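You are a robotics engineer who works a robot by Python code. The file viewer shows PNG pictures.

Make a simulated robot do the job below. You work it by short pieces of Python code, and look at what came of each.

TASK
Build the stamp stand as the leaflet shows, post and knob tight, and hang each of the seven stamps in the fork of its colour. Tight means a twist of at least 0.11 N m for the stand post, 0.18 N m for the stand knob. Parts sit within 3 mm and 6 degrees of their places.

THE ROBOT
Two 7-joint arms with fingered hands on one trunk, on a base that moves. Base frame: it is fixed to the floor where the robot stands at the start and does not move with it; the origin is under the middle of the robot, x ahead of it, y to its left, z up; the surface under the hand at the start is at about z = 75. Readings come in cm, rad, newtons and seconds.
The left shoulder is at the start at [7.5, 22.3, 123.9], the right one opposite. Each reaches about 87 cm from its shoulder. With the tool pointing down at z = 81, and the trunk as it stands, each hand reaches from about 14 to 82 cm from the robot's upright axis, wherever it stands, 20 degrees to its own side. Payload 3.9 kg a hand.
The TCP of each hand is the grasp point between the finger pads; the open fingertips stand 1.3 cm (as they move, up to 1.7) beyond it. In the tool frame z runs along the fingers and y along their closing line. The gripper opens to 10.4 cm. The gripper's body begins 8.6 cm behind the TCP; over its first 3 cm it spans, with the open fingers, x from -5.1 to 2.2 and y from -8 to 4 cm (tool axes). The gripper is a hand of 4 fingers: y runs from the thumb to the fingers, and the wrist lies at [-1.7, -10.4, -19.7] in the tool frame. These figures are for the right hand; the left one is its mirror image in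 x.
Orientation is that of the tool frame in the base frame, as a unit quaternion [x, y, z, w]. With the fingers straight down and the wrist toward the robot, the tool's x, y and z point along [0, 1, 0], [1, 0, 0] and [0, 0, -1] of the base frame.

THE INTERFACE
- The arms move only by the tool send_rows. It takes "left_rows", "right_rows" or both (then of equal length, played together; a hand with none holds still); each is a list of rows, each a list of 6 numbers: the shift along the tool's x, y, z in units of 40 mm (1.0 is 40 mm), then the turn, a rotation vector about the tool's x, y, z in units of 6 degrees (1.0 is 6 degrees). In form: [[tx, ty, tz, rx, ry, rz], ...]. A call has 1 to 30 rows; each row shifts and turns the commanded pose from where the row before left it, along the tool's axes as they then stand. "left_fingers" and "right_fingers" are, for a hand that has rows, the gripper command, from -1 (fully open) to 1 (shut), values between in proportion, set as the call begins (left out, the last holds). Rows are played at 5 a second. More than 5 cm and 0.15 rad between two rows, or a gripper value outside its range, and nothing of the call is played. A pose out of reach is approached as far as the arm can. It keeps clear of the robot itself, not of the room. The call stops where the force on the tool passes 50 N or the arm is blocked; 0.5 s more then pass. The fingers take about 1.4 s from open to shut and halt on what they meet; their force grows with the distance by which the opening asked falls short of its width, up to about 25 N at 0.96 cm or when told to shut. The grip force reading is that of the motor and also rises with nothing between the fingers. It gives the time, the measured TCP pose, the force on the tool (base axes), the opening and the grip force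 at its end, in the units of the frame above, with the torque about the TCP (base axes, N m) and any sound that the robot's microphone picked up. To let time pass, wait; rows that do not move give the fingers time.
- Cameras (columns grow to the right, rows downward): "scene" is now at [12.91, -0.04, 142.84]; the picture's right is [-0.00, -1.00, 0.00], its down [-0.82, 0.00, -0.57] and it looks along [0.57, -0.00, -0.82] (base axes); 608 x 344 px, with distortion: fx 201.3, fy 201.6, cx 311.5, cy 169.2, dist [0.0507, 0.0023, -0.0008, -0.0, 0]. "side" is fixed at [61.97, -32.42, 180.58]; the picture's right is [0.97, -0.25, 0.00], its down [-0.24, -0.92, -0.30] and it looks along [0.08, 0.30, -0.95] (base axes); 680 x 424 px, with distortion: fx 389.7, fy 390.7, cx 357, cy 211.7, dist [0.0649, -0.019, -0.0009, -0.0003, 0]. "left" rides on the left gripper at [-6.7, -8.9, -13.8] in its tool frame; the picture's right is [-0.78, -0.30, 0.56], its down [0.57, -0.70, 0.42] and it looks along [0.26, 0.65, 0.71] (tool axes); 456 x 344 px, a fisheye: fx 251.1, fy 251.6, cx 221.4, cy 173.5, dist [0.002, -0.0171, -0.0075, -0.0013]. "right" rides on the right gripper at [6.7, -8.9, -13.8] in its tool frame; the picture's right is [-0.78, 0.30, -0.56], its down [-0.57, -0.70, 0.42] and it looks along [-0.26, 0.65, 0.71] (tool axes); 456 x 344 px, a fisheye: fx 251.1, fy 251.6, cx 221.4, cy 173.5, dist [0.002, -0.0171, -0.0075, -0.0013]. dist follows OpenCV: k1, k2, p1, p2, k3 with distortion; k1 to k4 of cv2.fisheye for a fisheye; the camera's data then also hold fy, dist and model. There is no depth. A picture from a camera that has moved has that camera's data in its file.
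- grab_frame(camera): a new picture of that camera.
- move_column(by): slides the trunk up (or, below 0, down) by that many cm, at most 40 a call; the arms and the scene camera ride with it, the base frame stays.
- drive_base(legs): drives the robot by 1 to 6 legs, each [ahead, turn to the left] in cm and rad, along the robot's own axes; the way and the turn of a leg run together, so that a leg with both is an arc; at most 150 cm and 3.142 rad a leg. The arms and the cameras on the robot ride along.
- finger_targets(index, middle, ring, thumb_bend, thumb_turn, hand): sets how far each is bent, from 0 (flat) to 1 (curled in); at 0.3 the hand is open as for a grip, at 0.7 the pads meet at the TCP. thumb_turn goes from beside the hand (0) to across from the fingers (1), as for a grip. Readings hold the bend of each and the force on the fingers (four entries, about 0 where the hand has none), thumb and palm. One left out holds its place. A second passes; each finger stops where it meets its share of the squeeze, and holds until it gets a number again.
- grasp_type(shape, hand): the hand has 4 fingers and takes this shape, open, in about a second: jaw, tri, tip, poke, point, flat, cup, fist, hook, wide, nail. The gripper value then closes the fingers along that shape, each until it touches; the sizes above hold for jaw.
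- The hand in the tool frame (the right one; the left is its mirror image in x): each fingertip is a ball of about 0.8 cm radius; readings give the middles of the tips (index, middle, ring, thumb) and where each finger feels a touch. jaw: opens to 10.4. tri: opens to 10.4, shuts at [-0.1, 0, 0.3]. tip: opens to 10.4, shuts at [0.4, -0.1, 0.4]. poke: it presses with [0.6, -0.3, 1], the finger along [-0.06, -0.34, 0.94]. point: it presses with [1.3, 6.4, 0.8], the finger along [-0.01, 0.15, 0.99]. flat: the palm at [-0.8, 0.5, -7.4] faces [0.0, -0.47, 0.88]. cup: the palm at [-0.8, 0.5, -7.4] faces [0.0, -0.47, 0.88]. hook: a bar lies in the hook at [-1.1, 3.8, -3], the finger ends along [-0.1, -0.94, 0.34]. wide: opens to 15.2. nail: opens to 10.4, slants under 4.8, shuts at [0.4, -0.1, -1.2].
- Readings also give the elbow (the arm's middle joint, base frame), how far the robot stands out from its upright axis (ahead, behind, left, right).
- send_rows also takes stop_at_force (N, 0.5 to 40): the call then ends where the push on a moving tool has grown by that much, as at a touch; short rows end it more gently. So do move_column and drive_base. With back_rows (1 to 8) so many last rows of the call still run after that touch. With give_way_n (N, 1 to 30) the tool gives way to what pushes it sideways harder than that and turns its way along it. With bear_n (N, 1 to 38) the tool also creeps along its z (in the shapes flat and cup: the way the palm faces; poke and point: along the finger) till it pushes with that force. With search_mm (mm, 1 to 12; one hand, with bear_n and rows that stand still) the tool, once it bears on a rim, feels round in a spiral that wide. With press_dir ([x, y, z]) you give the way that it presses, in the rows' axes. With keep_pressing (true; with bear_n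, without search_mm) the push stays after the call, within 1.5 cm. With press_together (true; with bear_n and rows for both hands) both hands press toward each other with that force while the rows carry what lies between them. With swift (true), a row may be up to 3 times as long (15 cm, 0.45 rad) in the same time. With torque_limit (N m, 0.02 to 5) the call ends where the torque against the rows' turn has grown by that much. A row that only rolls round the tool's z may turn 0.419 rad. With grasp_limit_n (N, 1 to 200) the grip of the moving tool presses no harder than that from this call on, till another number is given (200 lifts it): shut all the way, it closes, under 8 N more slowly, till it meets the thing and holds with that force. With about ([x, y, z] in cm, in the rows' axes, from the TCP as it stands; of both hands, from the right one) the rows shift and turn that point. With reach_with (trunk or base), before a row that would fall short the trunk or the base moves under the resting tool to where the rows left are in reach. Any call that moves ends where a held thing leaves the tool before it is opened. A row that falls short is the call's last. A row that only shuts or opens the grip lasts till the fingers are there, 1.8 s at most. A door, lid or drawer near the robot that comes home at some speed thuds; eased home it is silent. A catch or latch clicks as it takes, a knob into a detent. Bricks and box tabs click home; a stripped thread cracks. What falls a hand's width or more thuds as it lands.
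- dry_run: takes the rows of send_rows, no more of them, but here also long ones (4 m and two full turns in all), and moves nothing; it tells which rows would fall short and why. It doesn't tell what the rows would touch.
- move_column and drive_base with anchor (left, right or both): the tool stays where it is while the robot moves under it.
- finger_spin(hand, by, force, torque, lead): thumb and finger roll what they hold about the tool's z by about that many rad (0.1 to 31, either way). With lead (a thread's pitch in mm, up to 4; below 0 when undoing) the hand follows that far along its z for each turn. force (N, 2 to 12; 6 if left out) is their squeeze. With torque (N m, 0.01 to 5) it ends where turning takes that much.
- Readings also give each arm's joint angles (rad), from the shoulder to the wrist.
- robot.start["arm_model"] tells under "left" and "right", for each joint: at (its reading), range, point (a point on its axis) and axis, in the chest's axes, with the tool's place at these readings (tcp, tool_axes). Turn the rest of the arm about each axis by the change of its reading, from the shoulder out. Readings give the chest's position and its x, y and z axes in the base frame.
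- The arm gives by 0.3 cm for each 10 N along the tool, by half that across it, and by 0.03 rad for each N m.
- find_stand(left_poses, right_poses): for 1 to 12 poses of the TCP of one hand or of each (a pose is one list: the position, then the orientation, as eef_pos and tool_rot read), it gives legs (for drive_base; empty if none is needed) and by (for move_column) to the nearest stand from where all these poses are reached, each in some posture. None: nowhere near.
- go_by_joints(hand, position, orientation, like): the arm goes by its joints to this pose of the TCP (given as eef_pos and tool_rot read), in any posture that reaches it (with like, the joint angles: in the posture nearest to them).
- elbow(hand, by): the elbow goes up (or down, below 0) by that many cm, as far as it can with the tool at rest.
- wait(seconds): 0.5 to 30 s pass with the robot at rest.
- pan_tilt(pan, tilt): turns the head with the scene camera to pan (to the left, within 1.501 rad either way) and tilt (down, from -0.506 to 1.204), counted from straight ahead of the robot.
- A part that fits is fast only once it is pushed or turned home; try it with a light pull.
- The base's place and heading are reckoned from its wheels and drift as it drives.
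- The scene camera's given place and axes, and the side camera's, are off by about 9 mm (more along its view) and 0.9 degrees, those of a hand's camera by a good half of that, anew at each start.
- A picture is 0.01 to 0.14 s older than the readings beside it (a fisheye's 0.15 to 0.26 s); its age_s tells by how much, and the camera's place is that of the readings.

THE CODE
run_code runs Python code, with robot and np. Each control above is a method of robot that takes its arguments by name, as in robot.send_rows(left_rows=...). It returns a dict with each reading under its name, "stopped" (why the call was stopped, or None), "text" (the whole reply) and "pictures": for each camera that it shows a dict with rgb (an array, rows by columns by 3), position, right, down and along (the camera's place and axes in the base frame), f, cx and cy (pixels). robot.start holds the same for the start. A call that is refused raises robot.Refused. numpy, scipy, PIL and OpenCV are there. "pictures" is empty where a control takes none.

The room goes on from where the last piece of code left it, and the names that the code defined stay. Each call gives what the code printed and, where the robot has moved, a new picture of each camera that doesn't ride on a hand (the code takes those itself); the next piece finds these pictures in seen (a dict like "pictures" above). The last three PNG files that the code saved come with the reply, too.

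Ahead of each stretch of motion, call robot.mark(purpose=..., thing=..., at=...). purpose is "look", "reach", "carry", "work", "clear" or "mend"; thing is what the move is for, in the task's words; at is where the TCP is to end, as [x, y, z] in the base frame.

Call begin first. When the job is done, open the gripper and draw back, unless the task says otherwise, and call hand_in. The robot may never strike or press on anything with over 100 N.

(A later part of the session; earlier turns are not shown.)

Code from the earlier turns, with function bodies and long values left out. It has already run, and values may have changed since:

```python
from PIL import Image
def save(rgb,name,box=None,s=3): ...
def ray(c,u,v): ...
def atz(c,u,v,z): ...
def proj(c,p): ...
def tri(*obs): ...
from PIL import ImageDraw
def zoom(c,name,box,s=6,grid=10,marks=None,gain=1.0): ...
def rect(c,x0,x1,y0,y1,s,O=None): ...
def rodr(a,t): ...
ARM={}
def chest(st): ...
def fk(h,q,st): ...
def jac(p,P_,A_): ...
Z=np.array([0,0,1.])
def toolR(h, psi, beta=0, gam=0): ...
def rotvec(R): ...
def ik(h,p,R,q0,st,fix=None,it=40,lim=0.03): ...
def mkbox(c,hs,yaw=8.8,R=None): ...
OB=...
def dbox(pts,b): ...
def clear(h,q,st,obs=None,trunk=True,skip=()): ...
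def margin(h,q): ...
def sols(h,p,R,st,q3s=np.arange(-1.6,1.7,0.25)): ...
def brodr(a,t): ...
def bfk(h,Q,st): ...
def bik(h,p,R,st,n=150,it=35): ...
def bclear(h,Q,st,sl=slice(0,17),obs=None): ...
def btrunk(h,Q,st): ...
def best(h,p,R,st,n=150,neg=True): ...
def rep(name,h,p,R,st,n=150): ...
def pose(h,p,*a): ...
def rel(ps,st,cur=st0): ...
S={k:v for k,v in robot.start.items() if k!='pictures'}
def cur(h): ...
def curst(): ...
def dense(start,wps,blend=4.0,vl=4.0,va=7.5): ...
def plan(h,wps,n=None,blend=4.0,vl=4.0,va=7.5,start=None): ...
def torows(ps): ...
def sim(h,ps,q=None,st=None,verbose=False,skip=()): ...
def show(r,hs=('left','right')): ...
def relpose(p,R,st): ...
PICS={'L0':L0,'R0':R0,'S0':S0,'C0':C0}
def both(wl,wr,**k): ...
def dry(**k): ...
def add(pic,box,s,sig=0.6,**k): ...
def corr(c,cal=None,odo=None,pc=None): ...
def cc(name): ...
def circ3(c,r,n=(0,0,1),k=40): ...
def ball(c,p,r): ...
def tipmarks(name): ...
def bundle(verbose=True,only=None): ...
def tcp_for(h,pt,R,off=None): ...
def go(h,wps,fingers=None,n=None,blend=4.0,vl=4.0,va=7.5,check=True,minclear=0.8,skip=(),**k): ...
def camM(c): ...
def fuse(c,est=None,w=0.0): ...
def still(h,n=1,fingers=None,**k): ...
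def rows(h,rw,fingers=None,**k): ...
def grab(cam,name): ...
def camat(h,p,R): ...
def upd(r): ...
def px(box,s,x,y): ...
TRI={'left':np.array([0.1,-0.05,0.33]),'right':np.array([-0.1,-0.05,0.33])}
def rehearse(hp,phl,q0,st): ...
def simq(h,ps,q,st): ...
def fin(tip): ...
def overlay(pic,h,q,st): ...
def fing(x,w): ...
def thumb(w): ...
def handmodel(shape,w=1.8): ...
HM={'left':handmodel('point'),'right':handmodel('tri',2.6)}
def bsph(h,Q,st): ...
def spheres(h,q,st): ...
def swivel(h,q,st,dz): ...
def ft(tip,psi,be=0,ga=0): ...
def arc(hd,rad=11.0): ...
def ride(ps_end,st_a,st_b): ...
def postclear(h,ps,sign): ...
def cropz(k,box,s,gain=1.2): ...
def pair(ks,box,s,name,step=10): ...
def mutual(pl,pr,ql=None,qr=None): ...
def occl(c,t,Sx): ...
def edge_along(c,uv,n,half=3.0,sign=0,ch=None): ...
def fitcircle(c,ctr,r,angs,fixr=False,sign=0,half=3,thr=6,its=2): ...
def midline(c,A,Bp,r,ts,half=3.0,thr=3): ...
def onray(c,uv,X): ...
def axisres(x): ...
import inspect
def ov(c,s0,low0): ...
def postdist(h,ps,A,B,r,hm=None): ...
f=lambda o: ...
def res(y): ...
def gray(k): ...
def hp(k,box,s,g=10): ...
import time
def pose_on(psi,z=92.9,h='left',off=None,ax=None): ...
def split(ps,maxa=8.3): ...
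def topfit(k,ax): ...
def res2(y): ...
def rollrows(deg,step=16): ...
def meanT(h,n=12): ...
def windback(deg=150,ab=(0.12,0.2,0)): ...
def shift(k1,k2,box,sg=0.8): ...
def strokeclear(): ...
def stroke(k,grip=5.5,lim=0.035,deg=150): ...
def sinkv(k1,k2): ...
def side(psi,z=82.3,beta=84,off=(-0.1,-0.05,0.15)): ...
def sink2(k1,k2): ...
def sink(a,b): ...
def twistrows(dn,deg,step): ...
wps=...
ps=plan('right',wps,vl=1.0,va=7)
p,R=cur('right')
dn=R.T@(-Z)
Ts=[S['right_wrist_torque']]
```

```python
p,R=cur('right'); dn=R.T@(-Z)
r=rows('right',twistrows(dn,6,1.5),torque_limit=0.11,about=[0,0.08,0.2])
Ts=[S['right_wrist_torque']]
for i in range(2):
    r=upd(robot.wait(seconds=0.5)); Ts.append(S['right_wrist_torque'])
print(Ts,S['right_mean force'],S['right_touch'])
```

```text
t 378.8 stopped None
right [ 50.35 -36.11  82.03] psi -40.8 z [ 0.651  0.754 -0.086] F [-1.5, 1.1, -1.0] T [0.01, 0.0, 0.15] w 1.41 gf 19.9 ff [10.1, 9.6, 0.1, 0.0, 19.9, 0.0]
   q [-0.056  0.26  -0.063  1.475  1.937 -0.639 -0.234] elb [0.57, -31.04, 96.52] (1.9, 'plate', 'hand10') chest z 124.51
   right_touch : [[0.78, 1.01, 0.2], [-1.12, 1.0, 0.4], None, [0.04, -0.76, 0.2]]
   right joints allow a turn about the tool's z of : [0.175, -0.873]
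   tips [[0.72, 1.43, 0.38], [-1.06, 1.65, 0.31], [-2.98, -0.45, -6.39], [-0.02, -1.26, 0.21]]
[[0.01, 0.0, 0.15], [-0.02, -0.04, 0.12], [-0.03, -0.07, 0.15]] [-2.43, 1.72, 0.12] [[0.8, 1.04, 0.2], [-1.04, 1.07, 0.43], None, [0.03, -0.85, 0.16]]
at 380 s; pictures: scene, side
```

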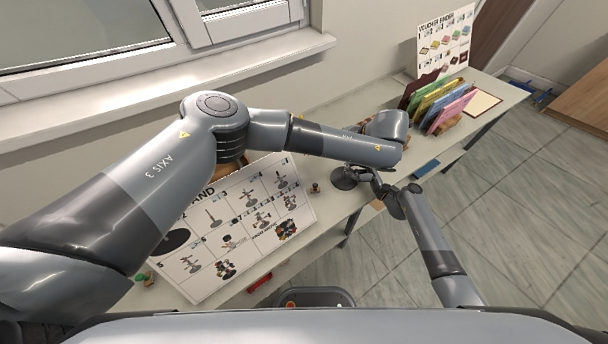

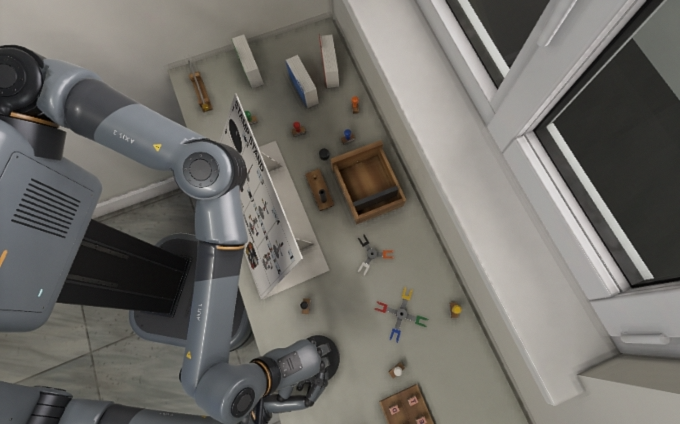

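```python
def sheet(keys,name,w=304,cols=5):
    ims=[]
    for k in keys:
        im=Image.fromarray(PICS[k]['rgb']); im=im.resize((w,int(w*0.755))); ImageDraw.Draw(im).text((5,5),k,fill=(255,255,0)); ims.append(np.array(im))
    while len(ims)%cols: ims.append(0*ims[0])
    Image.fromarray(np.vstack([np.hstack(ims[i:i+cols]) for i in range(0,len(ims),cols)])).save(name)
sheet(['L0','R0','L1','R1','L2','R2','L3','R3','L4','R4','L5','L8','R8','R17','R26','R30','L30','R31','L33','L44'],'a.png')
```

```text
at 380 s; pictures: a.png
```

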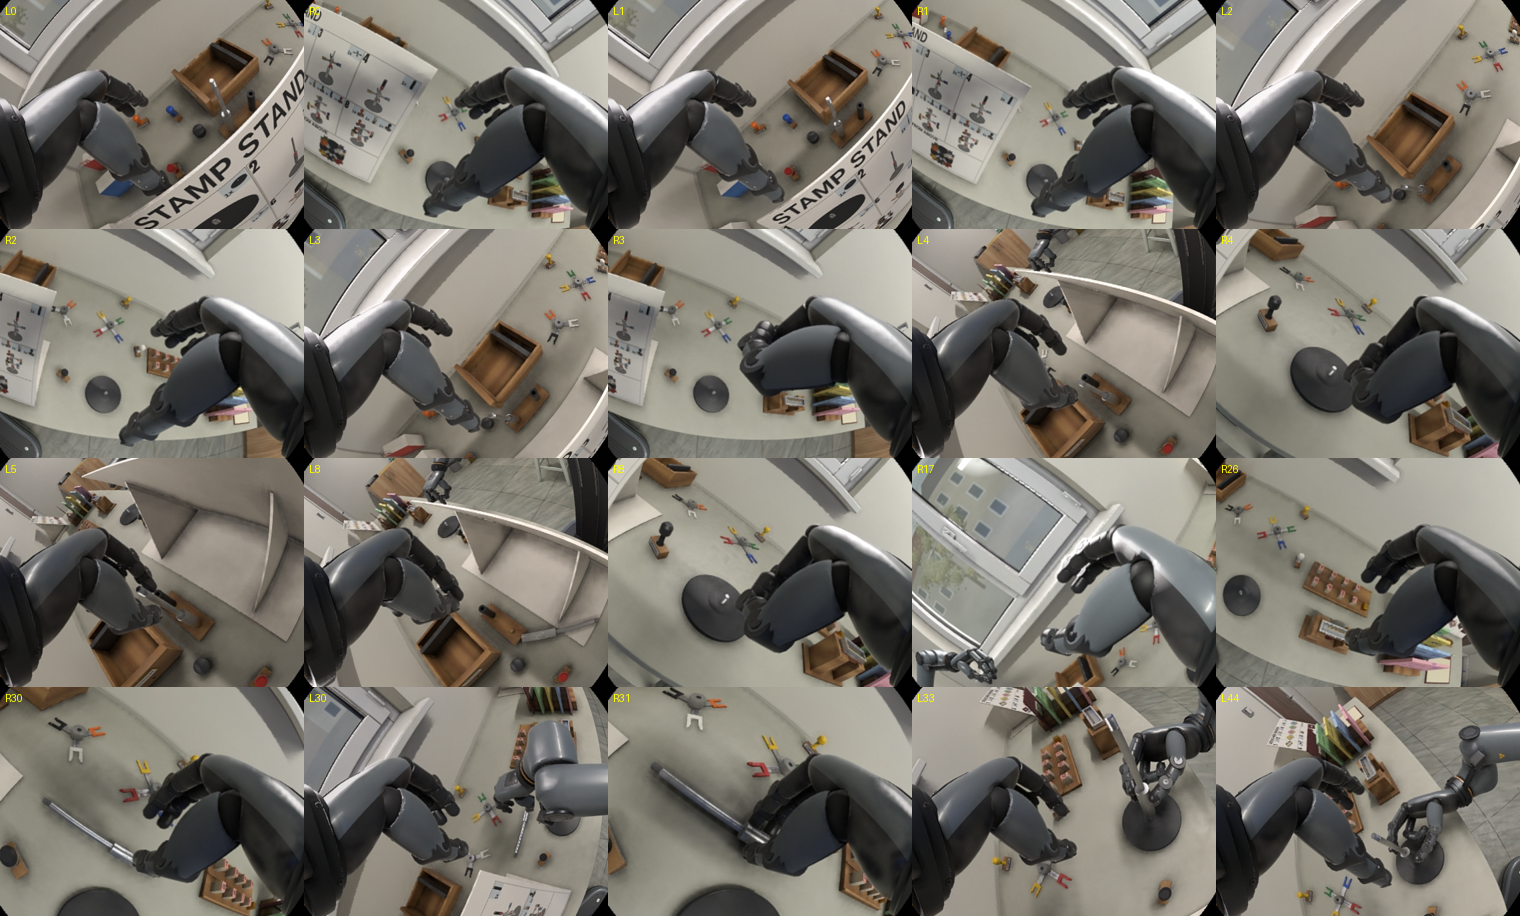

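```python
zoom(cc('R0'),'a.png',(0,50,200,280),5,grid=0)
cC=grab('scene','C66'); zoom(cC,'b.png',(130,140,330,310),5.5,grid=0)
ims=[cropz('R31',(150,40,330,160),5),cropz('R30',(20,0,200,120),5)]
Image.fromarray(np.vstack(ims)).save('c.png')
```

```text
at 380 s; pictures: a.png, b.png, c.png
```

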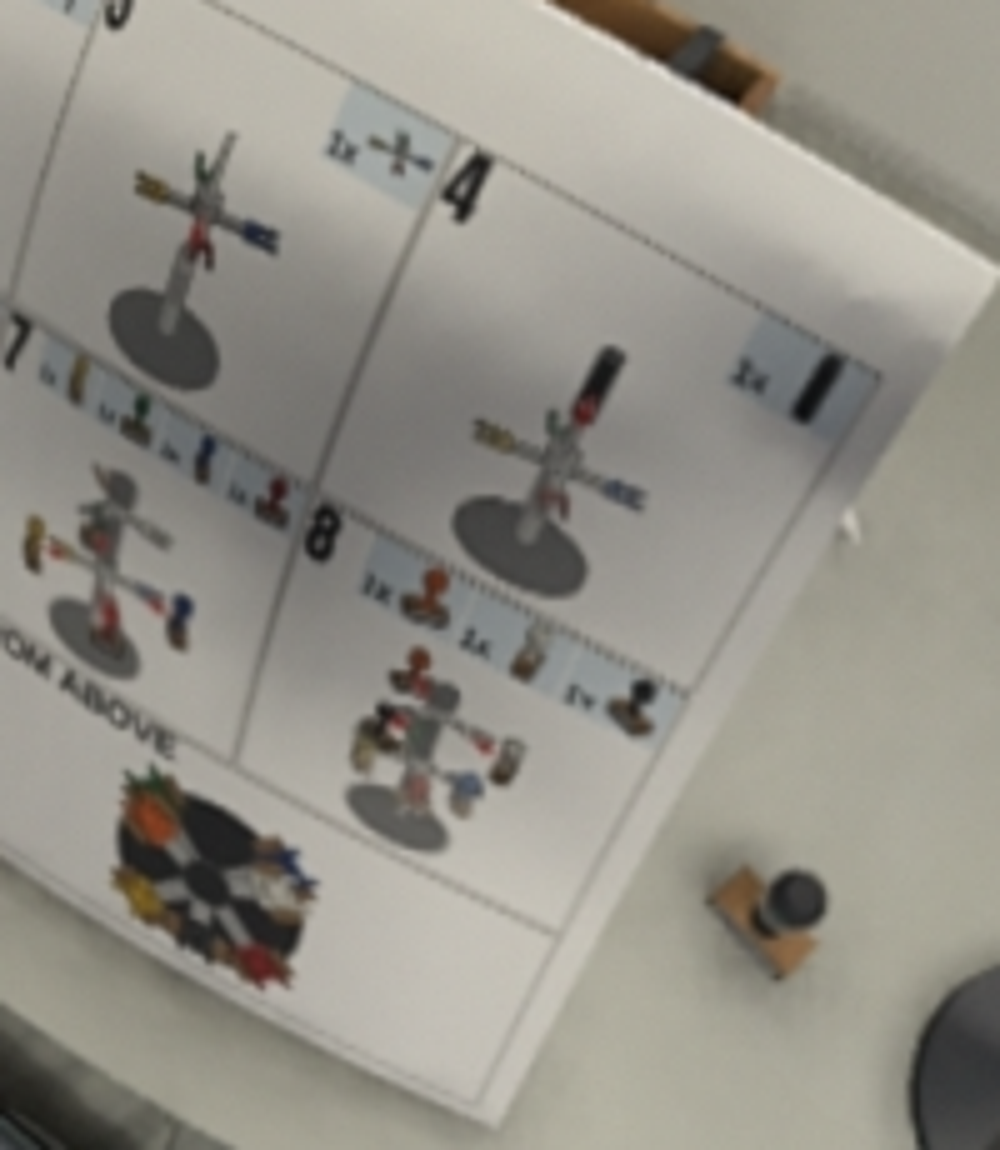

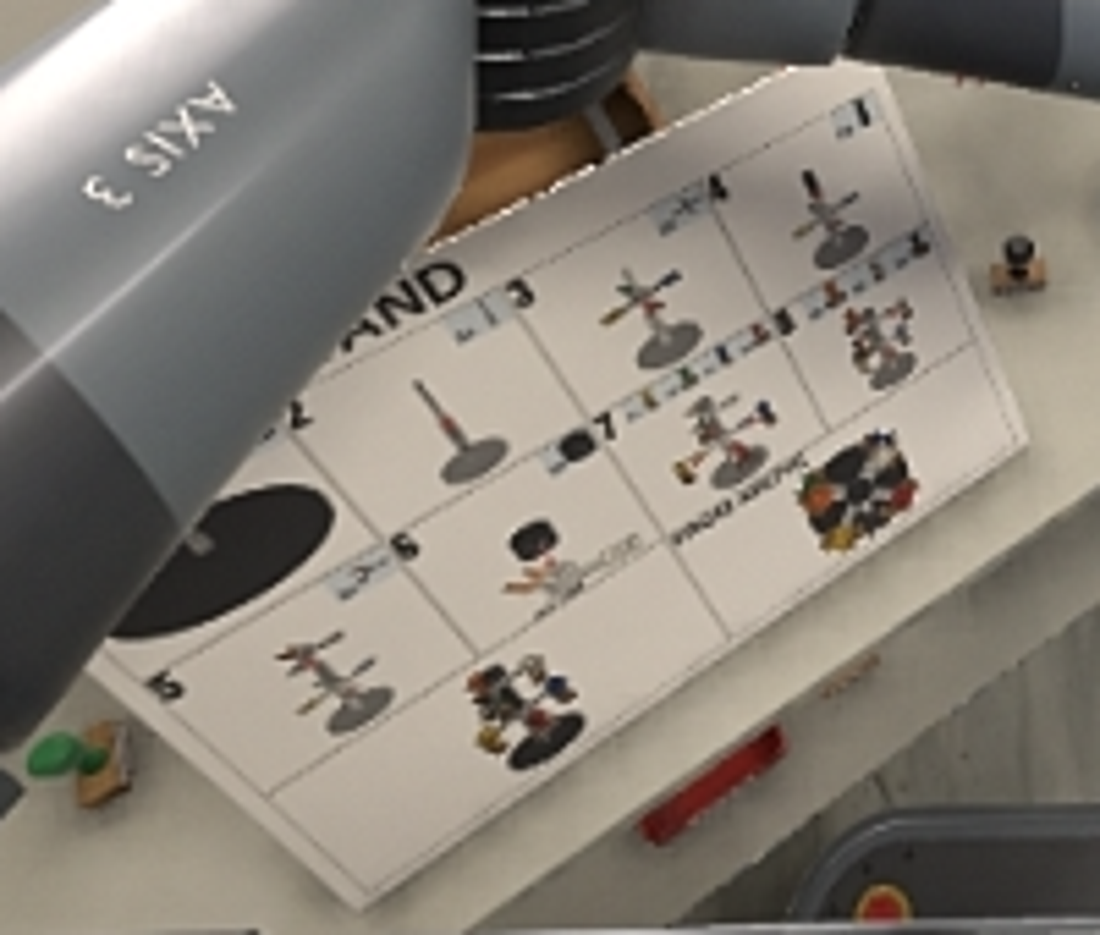

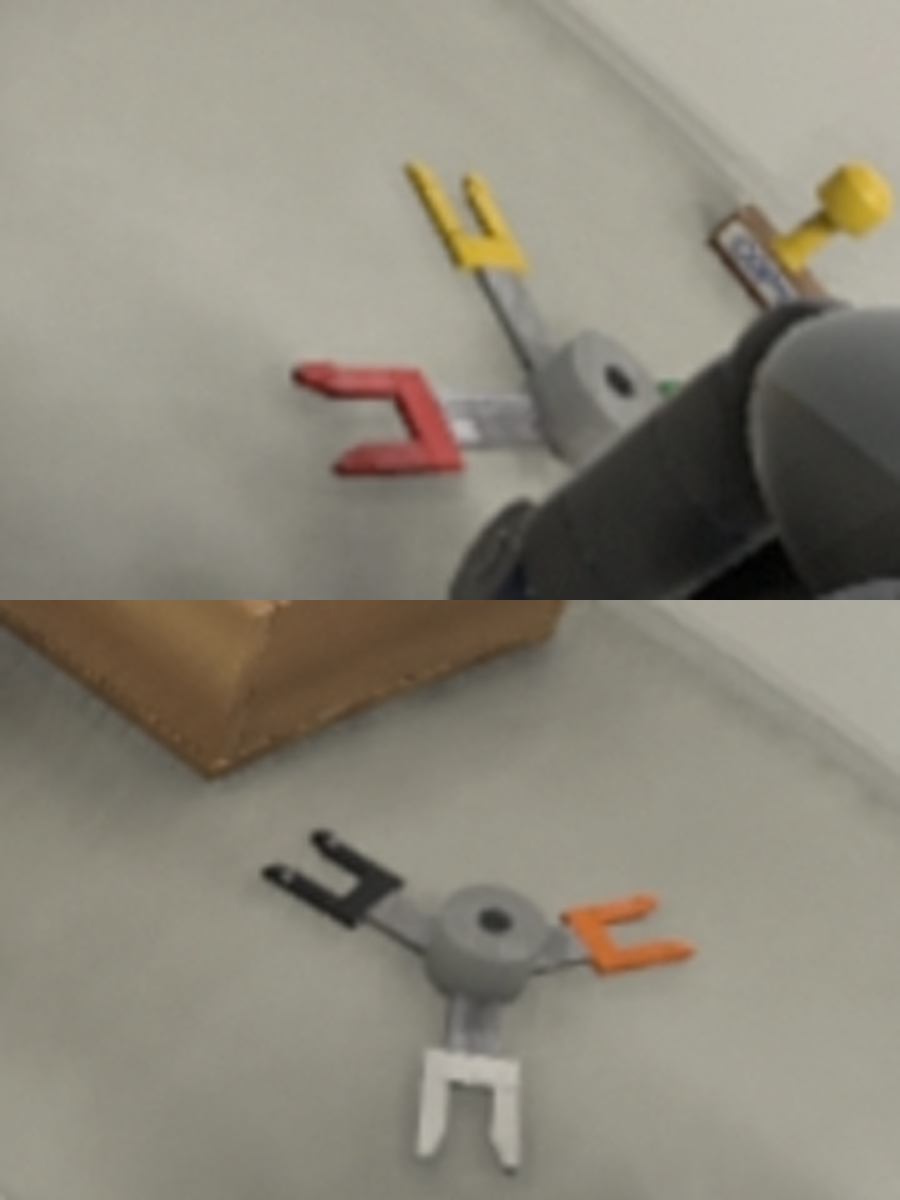

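```python
I3=np.eye(3)
OB['post']=(np.array([50.55,-36.0,85.2]),np.array([0.6,0.6,9.6]),I3)
OB['plate']=(np.array([50.55,-36.0,75.4]),np.array([5.2,5.2,0.6]),I3)
OB['white']=(np.array([69.1,-43.3,77.7]),np.array([1.5,1.2,2.7]),I3)
OB['yellow']=(np.array([87.4,-33.3,77.7]),np.array([1.1,1.9,2.7]),I3)
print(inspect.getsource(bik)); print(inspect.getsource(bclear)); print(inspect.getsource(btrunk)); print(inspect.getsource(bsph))
HM['left']=handmodel('tip',3.0); HM['right']=handmodel('tip',3.0)
t0=time.time()
st=curst(); print(st)
rep('s4',"right",tcp_for('right',[74.1,-30.9,76.15],toolR('right',12,22)),toolR('right',12,22),(5.8,-0.6,np.radians(-11),118)); print(time.time()-t0)
```

```text
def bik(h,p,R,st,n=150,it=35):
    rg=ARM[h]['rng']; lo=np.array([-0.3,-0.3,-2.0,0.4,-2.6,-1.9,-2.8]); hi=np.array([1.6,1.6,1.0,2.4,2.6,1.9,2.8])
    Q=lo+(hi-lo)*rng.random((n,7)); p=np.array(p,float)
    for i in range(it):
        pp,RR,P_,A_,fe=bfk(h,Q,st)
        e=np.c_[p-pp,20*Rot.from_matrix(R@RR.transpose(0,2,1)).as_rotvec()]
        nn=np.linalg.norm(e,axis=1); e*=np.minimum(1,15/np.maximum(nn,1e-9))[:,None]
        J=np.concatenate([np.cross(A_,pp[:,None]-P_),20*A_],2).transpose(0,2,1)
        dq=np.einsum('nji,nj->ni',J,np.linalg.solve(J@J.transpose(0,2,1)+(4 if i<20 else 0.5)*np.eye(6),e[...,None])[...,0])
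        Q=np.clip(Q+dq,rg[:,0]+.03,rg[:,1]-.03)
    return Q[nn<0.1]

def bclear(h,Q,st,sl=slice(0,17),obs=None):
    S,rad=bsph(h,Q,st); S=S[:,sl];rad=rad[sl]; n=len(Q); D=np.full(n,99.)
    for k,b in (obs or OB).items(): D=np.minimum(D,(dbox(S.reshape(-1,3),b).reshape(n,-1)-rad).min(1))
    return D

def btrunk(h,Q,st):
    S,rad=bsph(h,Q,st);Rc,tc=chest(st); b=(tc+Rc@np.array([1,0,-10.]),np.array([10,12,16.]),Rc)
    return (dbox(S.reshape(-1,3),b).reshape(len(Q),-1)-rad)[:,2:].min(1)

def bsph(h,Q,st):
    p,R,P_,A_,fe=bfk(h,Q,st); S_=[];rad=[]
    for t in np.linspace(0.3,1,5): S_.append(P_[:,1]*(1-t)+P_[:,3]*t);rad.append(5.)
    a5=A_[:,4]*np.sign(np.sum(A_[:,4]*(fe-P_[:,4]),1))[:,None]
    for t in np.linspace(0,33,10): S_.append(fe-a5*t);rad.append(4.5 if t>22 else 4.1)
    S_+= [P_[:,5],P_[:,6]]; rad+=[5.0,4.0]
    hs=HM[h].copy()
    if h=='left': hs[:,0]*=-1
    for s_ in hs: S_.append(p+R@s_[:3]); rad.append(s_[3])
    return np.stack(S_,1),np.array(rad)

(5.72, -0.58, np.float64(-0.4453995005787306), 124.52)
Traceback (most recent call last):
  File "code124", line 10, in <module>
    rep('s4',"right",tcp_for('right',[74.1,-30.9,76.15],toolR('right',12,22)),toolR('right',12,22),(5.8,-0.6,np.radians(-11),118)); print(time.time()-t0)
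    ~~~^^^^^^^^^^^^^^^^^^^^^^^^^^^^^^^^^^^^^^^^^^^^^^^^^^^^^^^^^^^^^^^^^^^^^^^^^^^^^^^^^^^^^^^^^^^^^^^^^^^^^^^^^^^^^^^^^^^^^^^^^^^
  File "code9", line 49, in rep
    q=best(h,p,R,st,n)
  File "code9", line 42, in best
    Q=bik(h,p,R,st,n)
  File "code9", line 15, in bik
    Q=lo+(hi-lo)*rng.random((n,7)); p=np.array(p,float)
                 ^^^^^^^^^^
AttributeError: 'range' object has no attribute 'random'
at 380 s; pictures: none, as the robot has not moved
```

```python
rng=np.random.default_rng(1)
def score(h,pt,R,st,n=60,off=None,skip=()):
    p=tcp_for(h,pt,R,off); q=best(h,p,R,st,n)
    if q is None: return (-99,None)
    c=clear(h,q,st,trunk=False,skip=skip+('table',)); rg=ARM[h]['rng']; mm=np.minimum(q-rg[:,0],rg[:,1]-q); mm[3]=min(mm[3],q[3]-0.35)
    return (round(min(c[0],4)+min(btrunk(h,q[None],st)[0],2)+10*min(mm.min(),0.35),1),q,c,round(mm.min(),2))
def scan(h,pt,cands,st,skip=(),n=40):
    out=[(score(h,pt,toolR(h,*c),st,n,skip=skip),c) for c in cands]; out.sort(key=lambda o:-o[0][0]); return out
t0=time.time()
for hd in (-25.5,-15,-8,0):
  for zt in (116,122,128):
    st=(5.75,-0.6,np.radians(hd),zt); line='hd %5.1f z %d:'%(hd,zt)
    for nm,h,pt,cands,sk in (('s4','right',[74.1,-30.9,76.15],[(12,22),(0,22),(-78,22)],()),('s3','right',[70.95,-13.95,76.2],[(-40,0),(-20,0),(0,0),(0,20),(-20,20),(20,25)],()),
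        ('slv','left',[61.93,4.44,81],[(-145,0),(-120,0),(-100,0),(-70,0)],('sleeve',)),('knb','left',[65.4,18,76.2],[(-145,0),(-120,0),(-100,0),(-70,0)],('knob',)),('Lpl','left',[50.5,-36,100.5],[(-100,0),(-70,0),(-40,0)],('post',))):
        o_=scan(h,pt,cands,st,sk)[0]; line+='  %s %5.1f %-10s'%(nm,o_[0][0],o_[1])
    print(line)
print(time.time()-t0)
```

```text
hd -25.5 z 116:  s4   8.3 (-78, 22)   s3   7.0 (0, 20)     slv   8.0 (-100, 0)   knb   5.4 (-145, 0)   Lpl   9.5 (-100, 0) 
hd -25.5 z 122:  s4 -99.0 (12, 22)    s3   5.4 (0, 20)     slv   8.0 (-100, 0)   knb   5.4 (-145, 0)   Lpl   9.5 (-100, 0) 
hd -25.5 z 128:  s4 -99.0 (12, 22)    s3 -99.0 (-40, 0)    slv   8.0 (-100, 0)   knb   5.4 (-145, 0)   Lpl   9.5 (-100, 0) 
hd -15.0 z 116:  s4   9.4 (-78, 22)   s3   9.5 (20, 25)    slv   8.0 (-100, 0)   knb   5.4 (-145, 0)   Lpl   9.5 (-100, 0) 
hd -15.0 z 122:  s4   9.3 (-78, 22)   s3   9.5 (0, 20)     slv   8.0 (-100, 0)   knb   5.4 (-145, 0)   Lpl   9.5 (-100, 0) 
hd -15.0 z 128:  s4 -99.0 (12, 22)    s3   8.1 (0, 20)     slv   8.0 (-100, 0)   knb   5.2 (-100, 0)   Lpl   9.5 (-100, 0) 
hd  -8.0 z 116:  s4   9.5 (0, 22)     s3   9.5 (20, 25)    slv   8.0 (-100, 0)   knb   5.4 (-145, 0)   Lpl   9.5 (-100, 0) 
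hd  -8.0 z 122:  s4   9.4 (-78, 22)   s3   9.5 (20, 25)    slv   8.0 (-100, 0)   knb   5.2 (-100, 0)   Lpl   9.5 (-100, 0) 
hd  -8.0 z 128:  s4   8.8 (-78, 22)   s3   9.5 (0, 20)     slv   8.0 (-100, 0)   knb   5.2 (-100, 0)   Lpl   9.5 (-100, 0) 
hd   0.0 z 116:  s4   9.5 (12, 22)    s3   9.5 (20, 25)    slv   8.0 (-100, 0)   knb   5.2 (-100, 0)   Lpl   9.5 (-70, 0)  
hd   0.0 z 122:  s4   9.5 (12, 22)    s3   9.5 (20, 25)    slv   8.0 (-100, 0)   knb   5.2 (-100, 0)   Lpl   9.5 (-70, 0)  
hd   0.0 z 128:  s4   9.1 (0, 22)     s3   9.5 (20, 25)    slv   8.0 (-100, 0)   knb   4.3 (-70, 0)    Lpl   9.2 (-70, 0)  
11.471957206726074
at 380 s; pictures: none, as the robot has not moved
```

```python
def ranges(h,pt,st,psis,beta=0,gam=0,skip=(),th=6.5):
    return ''.join('#' if (s_:=score(h,pt(a) if callable(pt) else pt,toolR(h,a,beta,gam),st,30,skip=skip)[0])>=8 else ('+' if s_>=th else ('.' if s_>0 else ' ')) for a in psis)
t0=time.time()
PS=list(range(-160,61,20)); print('psi  ',PS)
for hd in (-12,-5,3):
  for zt in (118,124):
    st=(5.75,-0.6,np.radians(hd),zt); print('hd',hd,'z',zt)
    print('   L knob top |'+ranges('left',[50.5,-36,95],st,PS,skip=('post',))+'|',
          ' L hang low |'+ranges('left',lambda a:np.array([50.5+5.6*np.cos(np.radians(a+90)),-36+5.6*np.sin(np.radians(a+90)),85.3]),st,PS,beta=38,skip=('post','black'))+'|',
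          ' yellow b0,25,45 |'+'|'.join(ranges('right',[87.4,-33.3,79.3],st,[-100,-80,-60,-20,0],beta=b_,skip=('yellow',),th=5) for b_ in(0,25,45))+'|')
print(time.time()-t0)
```

```text
psi   [-160, -140, -120, -100, -80, -60, -40, -20, 0, 20, 40, 60]
hd -12 z 118
   L knob top | .########  |  L hang low |     +..+##.|  yellow b0,25,45 |     |     |     |
hd -12 z 124
   L knob top |  #######+  |  L hang low |     ...+## |  yellow b0,25,45 |     |     |     |
hd -5 z 118
   L knob top |  ######+   |  L hang low |     ...+#+ |  yellow b0,25,45 |     |     | .+  |
hd -5 z 124
   L knob top |  +#####+   |  L hang low |      ..+#+ |  yellow b0,25,45 |     |     |     |
hd 3 z 118
   L knob top |   +###+    |  L hang low |      ..+#+ |  yellow b0,25,45 |     | +#  |.##  |
hd 3 z 124
   L knob top |   .##++    |  L hang low |      ..+#  |  yellow b0,25,45 |     |     |  +  |
9.600343942642212
at 380 s; pictures: none, as the robot has not moved
```

```python
st0=curst(); st1=(st0[0],st0[1],np.radians(-10),st0[3]); st2=(st0[0],st0[1],np.radians(-10),120.5)
HM['left']=handmodel('tri',4.0); HM['right']=handmodel('tri',5.0)
pr,Rr=cur('right'); pl,Rl=cur('left'); print(pr,pl)
wr=[(pr-Rr[:,2]*3.5+[0,0,0.6],Rr),(np.array([45.5,-45,90]),toolR('right',-28,62)),(np.array([52,-48,100.5]),toolR('right',-12,25))]
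wl=[(pl+[0,0,4.5],Rl),(np.array([53,-31,104]),toolR('left',-40)),(np.array([58,-20,109]),toolR('left',-100))]
a_,b_=both(wl,wr,vl=3.5,va=7.5,blend=2.0); print(len(a_))
ql=sim('left',a_,skip=('plate','post')); qr=sim('right',b_,skip=('plate','post')); mutual(a_,b_)
print('post L',min(postdist('left',a_,np.array([50.55,-36,76]),np.array([50.55,-36,94.7]),0.4)),'post R',postdist('right',b_,np.array([50.55,-36,76]),np.array([50.55,-36,84]),0.9)[:6])
for hd in np.linspace(st0[2],st1[2],5):
    st=(st0[0],st0[1],hd,st0[3]); print(round(np.degrees(hd)),clear('left',ql,st),clear('right',qr,st),fk('left',ql,st)[0].round(1),fk('right',qr,st)[0].round(1))
print(clear('left',ql,st2),clear('right',qr,st2),fk('left',ql,st2)[0].round(1),fk('right',qr,st2)[0].round(1))
HM['right']=handmodel('tip',4.5)
for stx in (st1,st2):
    R4=toolR('right',10,22); p4=tcp_for('right',[74.1,-30.9,76.15],R4)
    ps=plan('right',[(p4+[-2,0,9],R4),(p4,R4)],start=fk('right',qr,stx)[:2]); print(simq('right',ps,qr,stx))
    q4=simq('right',ps,qr,stx)[0]; print(clear('right',q4,stx,skip=('table',)))
    Rp=toolR('right',-35,22); pp=tcp_for('right',[50.55,-36,96.5],Rp)
    ps=plan('right',[(p4+[0,0,10],R4),(pp+[8,0,2],toolR('right',-20,22)),(pp,Rp),(pp-[0,0,11.5],Rp)],start=(p4,R4)); sim('right',ps,q4,stx,skip=('table','post'))
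    print(postdist('right',ps[-4:],np.array([50.55,-36,85]),np.array([50.55,-36,94.7]),0.4))
```

```text
[ 50.39 -36.12  82.01] [ 50.45 -35.9   92.23]
18
left sim: rows 17 maxerr 0.01 worst (7.3, 'leaflet', 'hand18') at 13 end q [ 1.54  1.16 -1.37  1.92  1.94 -0.86 -0.31] elb [ 51.  23. 132.] minmargin (0.36, 6)
right sim: rows 17 maxerr 0.02 worst (2.8, 'table', 'hand2') at 0 end q [ 0.49  1.02 -0.4   1.8   1.31 -1.04  0.44] elb [  5. -50. 113.] minmargin (0.67, 2)
mutual (8.9, 0, 'hand18', 'hand9')
post L (2.18, 11) post R [(2.03, 11), (3.06, 11), (5.01, 11), (6.21, 14), (7.2, 18), (8.43, 18)]
-26 (9.1, 'leaflet', 'hand18') (12.6, 'post', 'hand18') [ 58. -20. 109.] [ 52.  -48.  100.5]
-22 (9.7, 'leaflet', 'hand14') (9.9, 'post', 'hand18') [ 59.2 -16.4 109. ] [ 55.1 -44.8 100.5]
-18 (9.0, 'leaflet', 'hand14') (8.0, 'post', 'hand18') [ 60.1 -12.8 109. ] [ 58.  -41.3 100.5]
-14 (9.6, 'leaflet', 'hand14') (7.5, 'post', 'hand18') [ 60.8  -9.1 109. ] [ 60.6 -37.7 100.5]
-10 (10.3, 'leaflet', 'hand14') (8.8, 'post', 'hand18') [ 61.3  -5.3 109. ] [ 63.  -33.9 100.5]
(7.3, 'leaflet', 'hand14') (6.3, 'post', 'hand18') [ 61.3  -5.3 105. ] [ 63.  -33.9  96.5]
(array([ 0.829758  ,  0.46329335, -0.78513114,  0.71914908,  1.54013441,
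       -0.68680137, -0.29747492]), (1.7, 'post', 'fore'), (0.33, 4), np.float64(2.8), np.float64(14.0))
(1.7, 'post', 'fore')
right sim: rows 14 maxerr 123.57 worst (5.4, 'trunk', 'upper') at 6 end q [ 2.94 -0.24  0.11  0.06  2.83 -1.98 -2.97] elb [ 15.  -2. 148.] minmargin (0.03, 1)
[(2.04, 11), (1.44, 11), (1.38, 4), (1.27, 4)]
(array([ 0.95389842,  0.39445701, -0.6108498 ,  0.50784074,  1.47112847,
       -0.81197959, -0.40055649]), (1.9, 'table', 'hand19'), (0.47, 4), np.float64(0.0), np.float64(14.4))
(2.2, 'post', 'fore')
right sim: rows 14 maxerr 0.01 worst (5.8, 'white', 'hand3') at 0 end q [-0.16  1.08 -0.41  2.2   0.29 -0.91  1.48] elb [  3. -48. 106.] minmargin (0.15, 4)
[(2.04, 11), (1.44, 11), (1.38, 4), (1.27, 4)]
at 380 s; pictures: none, as the robot has not moved
```

```python
def trypick(h,q,stx,wps,skip=(),dz=0):
    if dz: q=swivel(h,q,stx,dz)
    ps=plan(h,wps,start=fk(h,q,stx)[:2]); w=(99,); mm=(9,0); me=0; q4=9
    for p,R in ps[1:]:
        q,e=ik(h,p,R,q,stx); w=min(w,clear(h,q,stx,skip=skip)); mm=min(mm,margin(h,q)); me=max(me,e); q4=min(q4,q[3])
    return q,'%s margin %s err %.1f q4min %.2f elb %s'%(w,mm,me,q4,fk(h,q,stx)[2][3].round(0))
HM['left']=handmodel('tri',4.0)
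for hd,zt in((-10,118),(-10,116),(-6,120),(-6,118),(-3,120)):
    stx=(st0[0],st0[1],np.radians(hd),zt); print('hd',hd,'z',zt,'clear after',clear('left',ql,stx),clear('right',qr,stx))
    for psi,dz in((10,0),(0,0),(0,6)):
        R4=toolR('right',psi,22); p4=tcp_for('right',[74.1,-30.9,76.15],R4)
        print('   R',psi,dz,trypick('right',qr,stx,[(p4+[-2,0,9],R4),(p4,R4)],('table',),dz)[1])
    for psi in(-100,-120):
        R_=toolR('left',psi); p_=tcp_for('left',[61.93,4.44,81],R_,TRI['left'])
        print('   L',psi,trypick('left',ql,stx,[(p_+[3,0,20],R_),(p_+[0,0,8],R_),(p_,R_)],('table','sleeve'))[1])
```

```text
hd -10 z 118 clear after (6.1, 'leaflet', 'hand14') (6.0, 'post', 'hand19')
   R 10 0 (0.4, 'post', 'fore') margin (0.71, 4) err 0.0 q4min 0.74 elb [ 32. -36. 104.]
   R 0 0 (-1.5, 'post', 'fore') margin (0.77, 4) err 0.0 q4min 0.97 elb [ 30. -38. 102.]
   R 0 6 (-0.8, 'post', 'fore') margin (0.75, 4) err 0.0 q4min 0.99 elb [ 30. -40. 104.]
   L -100 (2.8, 'drawer', 'hand11') margin (0.63, 4) err 0.0 q4min 1.68 elb [ 42.  36. 116.]
   L -120 (1.8, 'drawer', 'hand18') margin (0.6, 5) err 0.0 q4min 1.50 elb [ 43.  33. 115.]
hd -10 z 116 clear after (5.6, 'leaflet', 'hand14') (5.9, 'post', 'hand18')
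   R 10 0 (-0.4, 'post', 'fore') margin (0.78, 4) err 0.0 q4min 0.85 elb [ 32. -37. 102.]
   R 0 0 (-2.2, 'post', 'fore') margin (0.77, 4) err 0.0 q4min 1.05 elb [ 29. -39. 101.]
   R 0 6 (-1.4, 'post', 'fore') margin (0.75, 4) err 0.0 q4min 1.06 elb [ 30. -41. 103.]
   L -100 (2.8, 'drawer', 'hand11') margin (0.63, 4) err 0.0 q4min 1.71 elb [ 42.  36. 115.]
   L -120 (1.8, 'drawer', 'hand18') margin (0.58, 5) err 0.0 q4min 1.53 elb [ 43.  34. 114.]
hd -6 z 120 clear after (8.0, 'leaflet', 'hand14') (9.5, 'post', 'hand19')
   R 10 0 (0.7, 'post', 'fore') margin (0.77, 4) err 0.0 q4min 0.81 elb [ 32. -37. 105.]
   R 0 0 (-1.2, 'post', 'fore') margin (0.76, 4) err 0.0 q4min 1.01 elb [ 30. -38. 103.]
   R 0 6 (-0.3, 'post', 'fore') margin (0.75, 4) err 0.0 q4min 1.03 elb [ 31. -40. 106.]
   L -100 (2.8, 'drawer', 'hand11') margin (0.64, 4) err 0.0 q4min 1.57 elb [ 41.  35. 116.]
   L -120 (1.8, 'drawer', 'hand18') margin (0.63, 5) err 0.0 q4min 1.37 elb [ 43.  32. 115.]
hd -6 z 118 clear after (7.1, 'leaflet', 'hand14') (9.1, 'post', 'hand18')
   R 10 0 (-0.0, 'post', 'fore') margin (0.78, 4) err 0.0 q4min 0.91 elb [ 32. -38. 103.]
   R 0 0 (-1.9, 'post', 'fore') margin (0.76, 4) err 0.0 q4min 1.09 elb [ 29. -39. 102.]
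   R 0 6 (-0.9, 'post', 'fore') margin (0.75, 4) err 0.0 q4min 1.11 elb [ 30. -41. 104.]
   L -100 (2.8, 'drawer', 'hand11') margin (0.65, 4) err 0.0 q4min 1.60 elb [ 41.  36. 115.]
   L -120 (1.8, 'drawer', 'hand18') margin (0.62, 5) err 0.0 q4min 1.41 elb [ 43.  33. 114.]
hd -3 z 120 clear after (8.5, 'leaflet', 'hand14') (12.2, 'post', 'hand19')
   R 10 0 (0.5, 'post', 'fore') margin (0.77, 4) err 0.0 q4min 0.91 elb [ 32. -38. 104.]
   R 0 0 (-1.4, 'post', 'fore') margin (0.76, 4) err 0.0 q4min 1.09 elb [ 30. -39. 103.]
   R 0 6 (-0.4, 'post', 'fore') margin (0.74, 4) err 0.0 q4min 1.11 elb [ 31. -41. 106.]
   L -100 (2.8, 'drawer', 'hand11') margin (0.64, 4) err 0.0 q4min 1.50 elb [ 41.  35. 115.]
   L -120 (1.8, 'drawer', 'hand18') margin (0.64, 4) err 0.0 q4min 1.30 elb [ 42.  31. 114.]
at 380 s; pictures: none, as the robot has not moved
```

```python
wr=[(pr-Rr[:,2]*3.5+[0,0,0.6],Rr),(np.array([46,-44,91]),toolR('right',-42,62)),(np.array([54,-43,102]),toolR('right',-70,25))]
HM['right']=handmodel('tri',5.0)
a_,b_=both(wl,wr,vl=3.5,va=7.5,blend=2.0); print(len(a_))
ql=sim('left',a_,skip=('plate','post')); qr=sim('right',b_,skip=('plate','post')); mutual(a_,b_)
print(min(postdist('right',b_,np.array([50.55,-36,76]),np.array([50.55,-36,94.7]),0.9)))
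HM['right']=handmodel('tip',4.5)
for hd,zt in((-12,120),(-10,121),(-10,119),(-6,122),(-6,120)):
    stx=(st0[0],st0[1],np.radians(hd),zt); print('hd',hd,'z',zt,'clear after',clear('left',ql,stx),clear('right',qr,stx),fk('right',qr,stx)[0].round(0))
    for psi,dz in((-78,0),(-68,0),(-88,0)):
        R4=toolR('right',psi,22); p4=tcp_for('right',[74.1,-30.9,76.15],R4)
        q4,txt=trypick('right',qr,stx,[(p4+[-2,0,9],R4),(p4,R4)],('table',),dz); print('   R',psi,dz,txt,q4.round(2))
        if psi==-78:
          for pp_ in(-60,-35,0):
            Rp=toolR('right',pp_,22); pp=tcp_for('right',[50.55,-36,96.5],Rp)
            print('      place',pp_,trypick('right',q4,stx,[(p4+[0,0,10],R4),(pp+[10,2,2],toolR('right',(pp_-78)/2,22)),(pp,Rp),(pp-[0,0,11.5],Rp)],('table','post'))[1])
```

```text
18
left sim: rows 17 maxerr 0.01 worst (7.3, 'leaflet', 'hand18') at 13 end q [ 1.54  1.16 -1.37  1.92  1.94 -0.86 -0.31] elb [ 51.  23. 132.] minmargin (0.36, 6)
right sim: rows 17 maxerr 0.02 worst (2.8, 'table', 'hand2') at 0 end q [ 0.42  0.48 -0.45  1.99  0.06 -1.61  1.54] elb [ 11. -40. 102.] minmargin (0.4, 6)
mutual (8.9, 0, 'hand18', 'hand9')
(2.03, 11)
hd -12 z 120 clear after (6.5, 'leaflet', 'hand14') (8.6, 'post', 'hand14') [ 63. -31.  97.]
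   R -78 0 (-0.5, 'leaflet', 'fore') margin (0.41, 6) err 0.0 q4min 0.86 elb [ 29. -29. 100.] [ 0.72  0.17 -0.7   0.86 -0.15 -1.2   2.08]
      place -60 (0.8, 'leaflet', 'fore') margin (0.19, 4) err 0.0 q4min 0.94 elb [  4. -38.  95.]
      place -35 (1.0, 'leaflet', 'fore') margin (0.18, 4) err 0.0 q4min 0.94 elb [  2. -39.  96.]
      place 0 (1.1, 'leaflet', 'fore') margin (0.32, 4) err 0.0 q4min 0.94 elb [  5. -43.  98.]
   R -68 0 (0.8, 'leaflet', 'fore') margin (0.42, 6) err 0.0 q4min 0.96 elb [ 28. -31.  99.] [ 0.66  0.23 -0.69  0.96 -0.12 -1.1   1.92]
   R -88 0 (-1.1, 'leaflet', 'fore') margin (0.4, 6) err 0.0 q4min 0.71 elb [ 31. -26. 101.] [ 0.79  0.09 -0.69  0.71 -0.16 -1.27  2.23]
hd -10 z 121 clear after (7.7, 'leaflet', 'hand14') (9.4, 'leaflet', 'fore') [ 64. -29.  98.]
   R -78 0 (-0.7, 'leaflet', 'fore') margin (0.41, 6) err 0.0 q4min 0.88 elb [ 29. -29. 100.] [ 0.68  0.2  -0.67  0.88 -0.17 -1.19  2.09]
      place -60 (0.8, 'leaflet', 'fore') margin (0.18, 4) err 0.0 q4min 0.96 elb [  4. -38.  96.]
      place -35 (1.0, 'leaflet', 'fore') margin (0.17, 4) err 0.0 q4min 0.96 elb [  2. -39.  97.]
      place 0 (1.1, 'leaflet', 'fore') margin (0.31, 4) err 0.0 q4min 0.96 elb [  5. -43. 100.]
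   R -68 0 (0.6, 'leaflet', 'fore') margin (0.43, 6) err 0.0 q4min 0.98 elb [ 28. -31.  99.] [ 0.62  0.26 -0.67  0.98 -0.13 -1.09  1.94]
   R -88 0 (-1.2, 'leaflet', 'fore') margin (0.4, 6) err 0.0 q4min 0.74 elb [ 31. -27. 101.] [ 0.75  0.13 -0.67  0.74 -0.17 -1.27  2.24]
hd -10 z 119 clear after (6.5, 'leaflet', 'hand14') (7.8, 'leaflet', 'fore') [ 64. -29.  96.]
   R -78 0 (-0.8, 'leaflet', 'fore') margin (0.41, 6) err 0.0 q4min 0.96 elb [ 29. -29.  98.] [ 0.67  0.22 -0.66  0.96 -0.16 -1.25  2.06]
      place -60 (0.8, 'leaflet', 'fore') margin (0.16, 4) err 0.0 q4min 1.03 elb [  4. -38.  94.]
      place -35 (1.0, 'leaflet', 'fore') margin (0.15, 4) err 0.0 q4min 1.03 elb [  3. -39.  95.]
      place 0 (1.2, 'leaflet', 'fore') margin (0.29, 4) err 0.0 q4min 1.03 elb [  6. -42.  97.]
   R -68 0 (0.5, 'leaflet', 'fore') margin (0.42, 6) err 0.0 q4min 1.05 elb [ 28. -31.  98.] [ 0.62  0.28 -0.65  1.05 -0.12 -1.14  1.9 ]
   R -88 0 (-1.3, 'leaflet', 'fore') margin (0.39, 6) err 0.0 q4min 0.83 elb [ 31. -27.  99.] [ 0.74  0.15 -0.65  0.83 -0.17 -1.33  2.21]
hd -6 z 122 clear after (9.1, 'leaflet', 'hand14') (7.4, 'leaflet', 'hand18') [ 65. -24.  99.]
   R -78 0 (-1.2, 'leaflet', 'fore') margin (0.41, 6) err 0.0 q4min 0.95 elb [ 29. -29. 100.] [ 0.6   0.26 -0.62  0.95 -0.19 -1.2   2.1 ]
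      place -60 (0.8, 'leaflet', 'fore') margin (0.15, 4) err 0.0 q4min 1.03 elb [  3. -38.  98.]
      place -35 (1.0, 'leaflet', 'fore') margin (0.14, 4) err 0.0 q4min 1.03 elb [  2. -39.  99.]
      place 0 (1.2, 'leaflet', 'fore') margin (0.27, 4) err 0.0 q4min 1.03 elb [  5. -43. 102.]
   R -68 0 (-0.0, 'leaflet', 'fore') margin (0.43, 6) err 0.0 q4min 1.04 elb [ 28. -31. 100.] [ 0.55  0.32 -0.61  1.04 -0.15 -1.09  1.94]
   R -88 0 (-1.6, 'leaflet', 'fore') margin (0.4, 6) err 0.0 q4min 0.83 elb [ 31. -27. 101.] [ 0.67  0.19 -0.62  0.83 -0.2  -1.29  2.25]
hd -6 z 120 clear after (8.0, 'leaflet', 'hand14') (7.1, 'leaflet', 'hand18') [ 65. -24.  97.]
   R -78 0 (-1.1, 'leaflet', 'fore') margin (0.41, 6) err 0.0 q4min 1.03 elb [ 29. -30.  98.] [ 0.59  0.28 -0.6   1.03 -0.18 -1.25  2.07]
      place -60 (0.8, 'leaflet', 'fore') margin (0.12, 4) err 0.0 q4min 1.09 elb [  4. -38.  96.]
      place -35 (1.0, 'leaflet', 'fore') margin (0.12, 4) err 0.0 q4min 1.09 elb [  2. -39.  97.]
      place 0 (1.2, 'leaflet', 'fore') margin (0.26, 4) err 0.0 q4min 1.09 elb [  5. -42.  99.]
   R -68 0 (-0.0, 'leaflet', 'fore') margin (0.42, 6) err 0.0 q4min 1.11 elb [ 28. -32.  98.] [ 0.54  0.34 -0.59  1.11 -0.14 -1.15  1.91]
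   R -88 0 (-1.6, 'leaflet', 'fore') margin (0.39, 6) err 0.0 q4min 0.91 elb [ 31. -28.  99.] [ 0.66  0.22 -0.6   0.91 -0.19 -1.35  2.21]
at 380 s; pictures: none, as the robot has not moved
```

```python
wr=[(pr-Rr[:,2]*3.5+[0,0,0.6],Rr),(np.array([45.5,-45,90]),toolR('right',-28,58)),(np.array([52,-48,101.5]),toolR('right',-12,5))]
HM['right']=handmodel('tri',5.0)
a_,b_=both(wl,wr,vl=3.5,va=7.5,blend=2.0); print(len(a_))
ql=sim('left',a_,skip=('plate','post')); qr=sim('right',b_,skip=('plate','post')); mutual(a_,b_)
HM['right']=handmodel('tip',4.5)
for hd,zt in((-10,121),(-10,119),(-6,122),(-6,120),(-3,121)):
    stx=(st0[0],st0[1],np.radians(hd),zt); print('hd',hd,'z',zt,'clear after',clear('left',ql,stx),clear('right',qr,stx),fk('right',qr,stx)[0].round(0))
    for psi,be in((10,0),(0,0),(10,8)):
        R4=toolR('right',psi,be); p4=tcp_for('right',[74.1,-30.9,76.15],R4)
        q4,txt=trypick('right',qr,stx,[(p4+[-2,0,9],R4),(p4,R4)],('table',)); print('   R',psi,be,txt,q4.round(2))
        if psi==10 and be==0:
          for pp_ in(-35,0):
            Rp=toolR('right',pp_,0); pp=tcp_for('right',[50.55,-36,96.5],Rp); Rq=toolR('right',pp_,22); pq=tcp_for('right',[50.55,-36,85],Rq)
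            print('      place',pp_,trypick('right',q4,stx,[(p4+[0,0,10],R4),(pp+[10,2,2],toolR('right',(pp_+10)/2,0)),(pp,Rp),(pp-[0,0,4],Rp),(pq+[0,0,4],Rq),(pq,Rq)],('table','post'))[1])
```

```text
18
left sim: rows 17 maxerr 0.01 worst (7.3, 'leaflet', 'hand18') at 13 end q [ 1.54  1.16 -1.37  1.92  1.94 -0.86 -0.31] elb [ 51.  23. 132.] minmargin (0.36, 6)
right sim: rows 17 maxerr 0.0 worst (2.8, 'table', 'hand2') at 0 end q [ 0.59  1.06 -0.55  1.92  0.96 -1.15  0.58] elb [  7. -51. 114.] minmargin (0.57, 4)
mutual (8.9, 0, 'hand18', 'hand9')
hd -10 z 121 clear after (7.7, 'leaflet', 'hand14') (7.5, 'post', 'hand19') [ 63. -34.  98.]
   R 10 0 (0.4, 'post', 'fore') margin (0.64, 4) err 0.0 q4min 0.98 elb [ 30. -37. 105.] [ 0.81  0.52 -0.89  0.98  0.85 -0.69  0.22]
      place -35 (6.6, 'yellow', 'hand17') margin (0.18, 4) err 0.0 q4min 1.05 elb [  3. -48. 105.]
      place 0 (6.6, 'yellow', 'hand17') margin (0.2, 4) err 0.0 q4min 1.05 elb [  6. -51. 110.]
   R 0 0 (0.5, 'post', 'fore') margin (0.64, 4) err 0.0 q4min 1.01 elb [ 30. -37. 104.] [ 0.78  0.51 -0.9   1.01  0.65 -0.73  0.53]
   R 10 8 (0.6, 'post', 'fore') margin (0.65, 4) err 0.0 q4min 0.89 elb [ 31. -36. 106.] [ 0.83  0.5  -0.82  0.89  1.09 -0.7   0.03]
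hd -10 z 119 clear after (6.5, 'leaflet', 'hand14') (6.6, 'post', 'hand19') [ 63. -34.  96.]
   R 10 0 (-0.2, 'post', 'fore') margin (0.65, 4) err 0.0 q4min 1.05 elb [ 30. -38. 104.] [ 0.81  0.56 -0.88  1.05  0.84 -0.74  0.25]
      place -35 (6.6, 'yellow', 'hand17') margin (0.16, 4) err 0.0 q4min 1.11 elb [  3. -48. 104.]
      place 0 (6.6, 'yellow', 'hand17') margin (0.18, 4) err 0.0 q4min 1.12 elb [  6. -51. 108.]
   R 0 0 (-0.1, 'post', 'fore') margin (0.65, 4) err 0.0 q4min 1.08 elb [ 30. -38. 103.] [ 0.79  0.55 -0.89  1.08  0.65 -0.78  0.54]
   R 10 8 (-0.2, 'post', 'fore') margin (0.66, 4) err 0.0 q4min 0.98 elb [ 31. -38. 104.] [ 0.82  0.54 -0.81  0.98  1.06 -0.74  0.08]
hd -6 z 122 clear after (9.1, 'leaflet', 'hand14') (10.9, 'post', 'hand19') [ 65. -30.  99.]
   R 10 0 (0.2, 'post', 'fore') margin (0.64, 4) err 0.0 q4min 1.05 elb [ 31. -38. 105.] [ 0.72  0.61 -0.85  1.05  0.82 -0.68  0.26]
      place -35 (6.6, 'yellow', 'hand17') margin (0.15, 4) err 0.0 q4min 1.12 elb [  4. -48. 107.]
      place 0 (6.6, 'yellow', 'hand17') margin (0.18, 4) err 0.0 q4min 1.12 elb [  7. -51. 113.]
   R 0 0 (0.3, 'post', 'fore') margin (0.64, 4) err 0.0 q4min 1.08 elb [ 30. -37. 105.] [ 0.7   0.59 -0.86  1.08  0.62 -0.72  0.57]
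   R 10 8 (0.5, 'post', 'fore') margin (0.64, 4) err 0.0 q4min 0.98 elb [ 31. -37. 106.] [ 0.74  0.59 -0.78  0.98  1.06 -0.68  0.07]
hd -6 z 120 clear after (8.0, 'leaflet', 'hand14') (10.0, 'post', 'hand19') [ 65. -30.  97.]
   R 10 0 (-0.4, 'post', 'fore') margin (0.65, 4) err 0.0 q4min 1.13 elb [ 30. -39. 104.] [ 0.72  0.64 -0.84  1.13  0.82 -0.73  0.28]
      place -35 (6.6, 'yellow', 'hand17') margin (0.12, 4) err 0.0 q4min 1.18 elb [  3. -48. 106.]
      place 0 (6.6, 'yellow', 'hand17') margin (0.16, 4) err 0.0 q4min 1.19 elb [  6. -51. 111.]
   R 0 0 (-0.3, 'post', 'fore') margin (0.64, 4) err 0.0 q4min 1.15 elb [ 30. -38. 103.] [ 0.7   0.63 -0.85  1.15  0.62 -0.77  0.58]
   R 10 8 (-0.3, 'post', 'fore') margin (0.65, 4) err 0.0 q4min 1.06 elb [ 31. -38. 104.] [ 0.73  0.63 -0.77  1.06  1.04 -0.72  0.12]
hd -3 z 121 clear after (9.0, 'leaflet', 'hand14') (11.7, 'leaflet', 'hand0') [ 67. -27.  98.]
   R 10 0 (-0.4, 'post', 'fore') margin (0.64, 4) err 0.0 q4min 1.16 elb [ 30. -39. 105.] [ 0.66  0.7  -0.8   1.16  0.8  -0.71  0.31]
      place -35 (6.6, 'yellow', 'hand17') margin (0.1, 4) err 0.0 q4min 1.22 elb [  4. -48. 107.]
      place 0 (6.6, 'yellow', 'hand17') margin (0.15, 4) err 0.0 q4min 1.22 elb [  7. -51. 113.]
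   R 0 0 (-0.3, 'post', 'fore') margin (0.64, 4) err 0.0 q4min 1.19 elb [ 30. -39. 104.] [ 0.64  0.68 -0.81  1.19  0.61 -0.76  0.6 ]
   R 10 8 (-0.2, 'post', 'fore') margin (0.65, 4) err 0.0 q4min 1.10 elb [ 31. -39. 105.] [ 0.67  0.69 -0.74  1.1   1.04 -0.7   0.14]
at 380 s; pictures: none, as the robot has not moved
```

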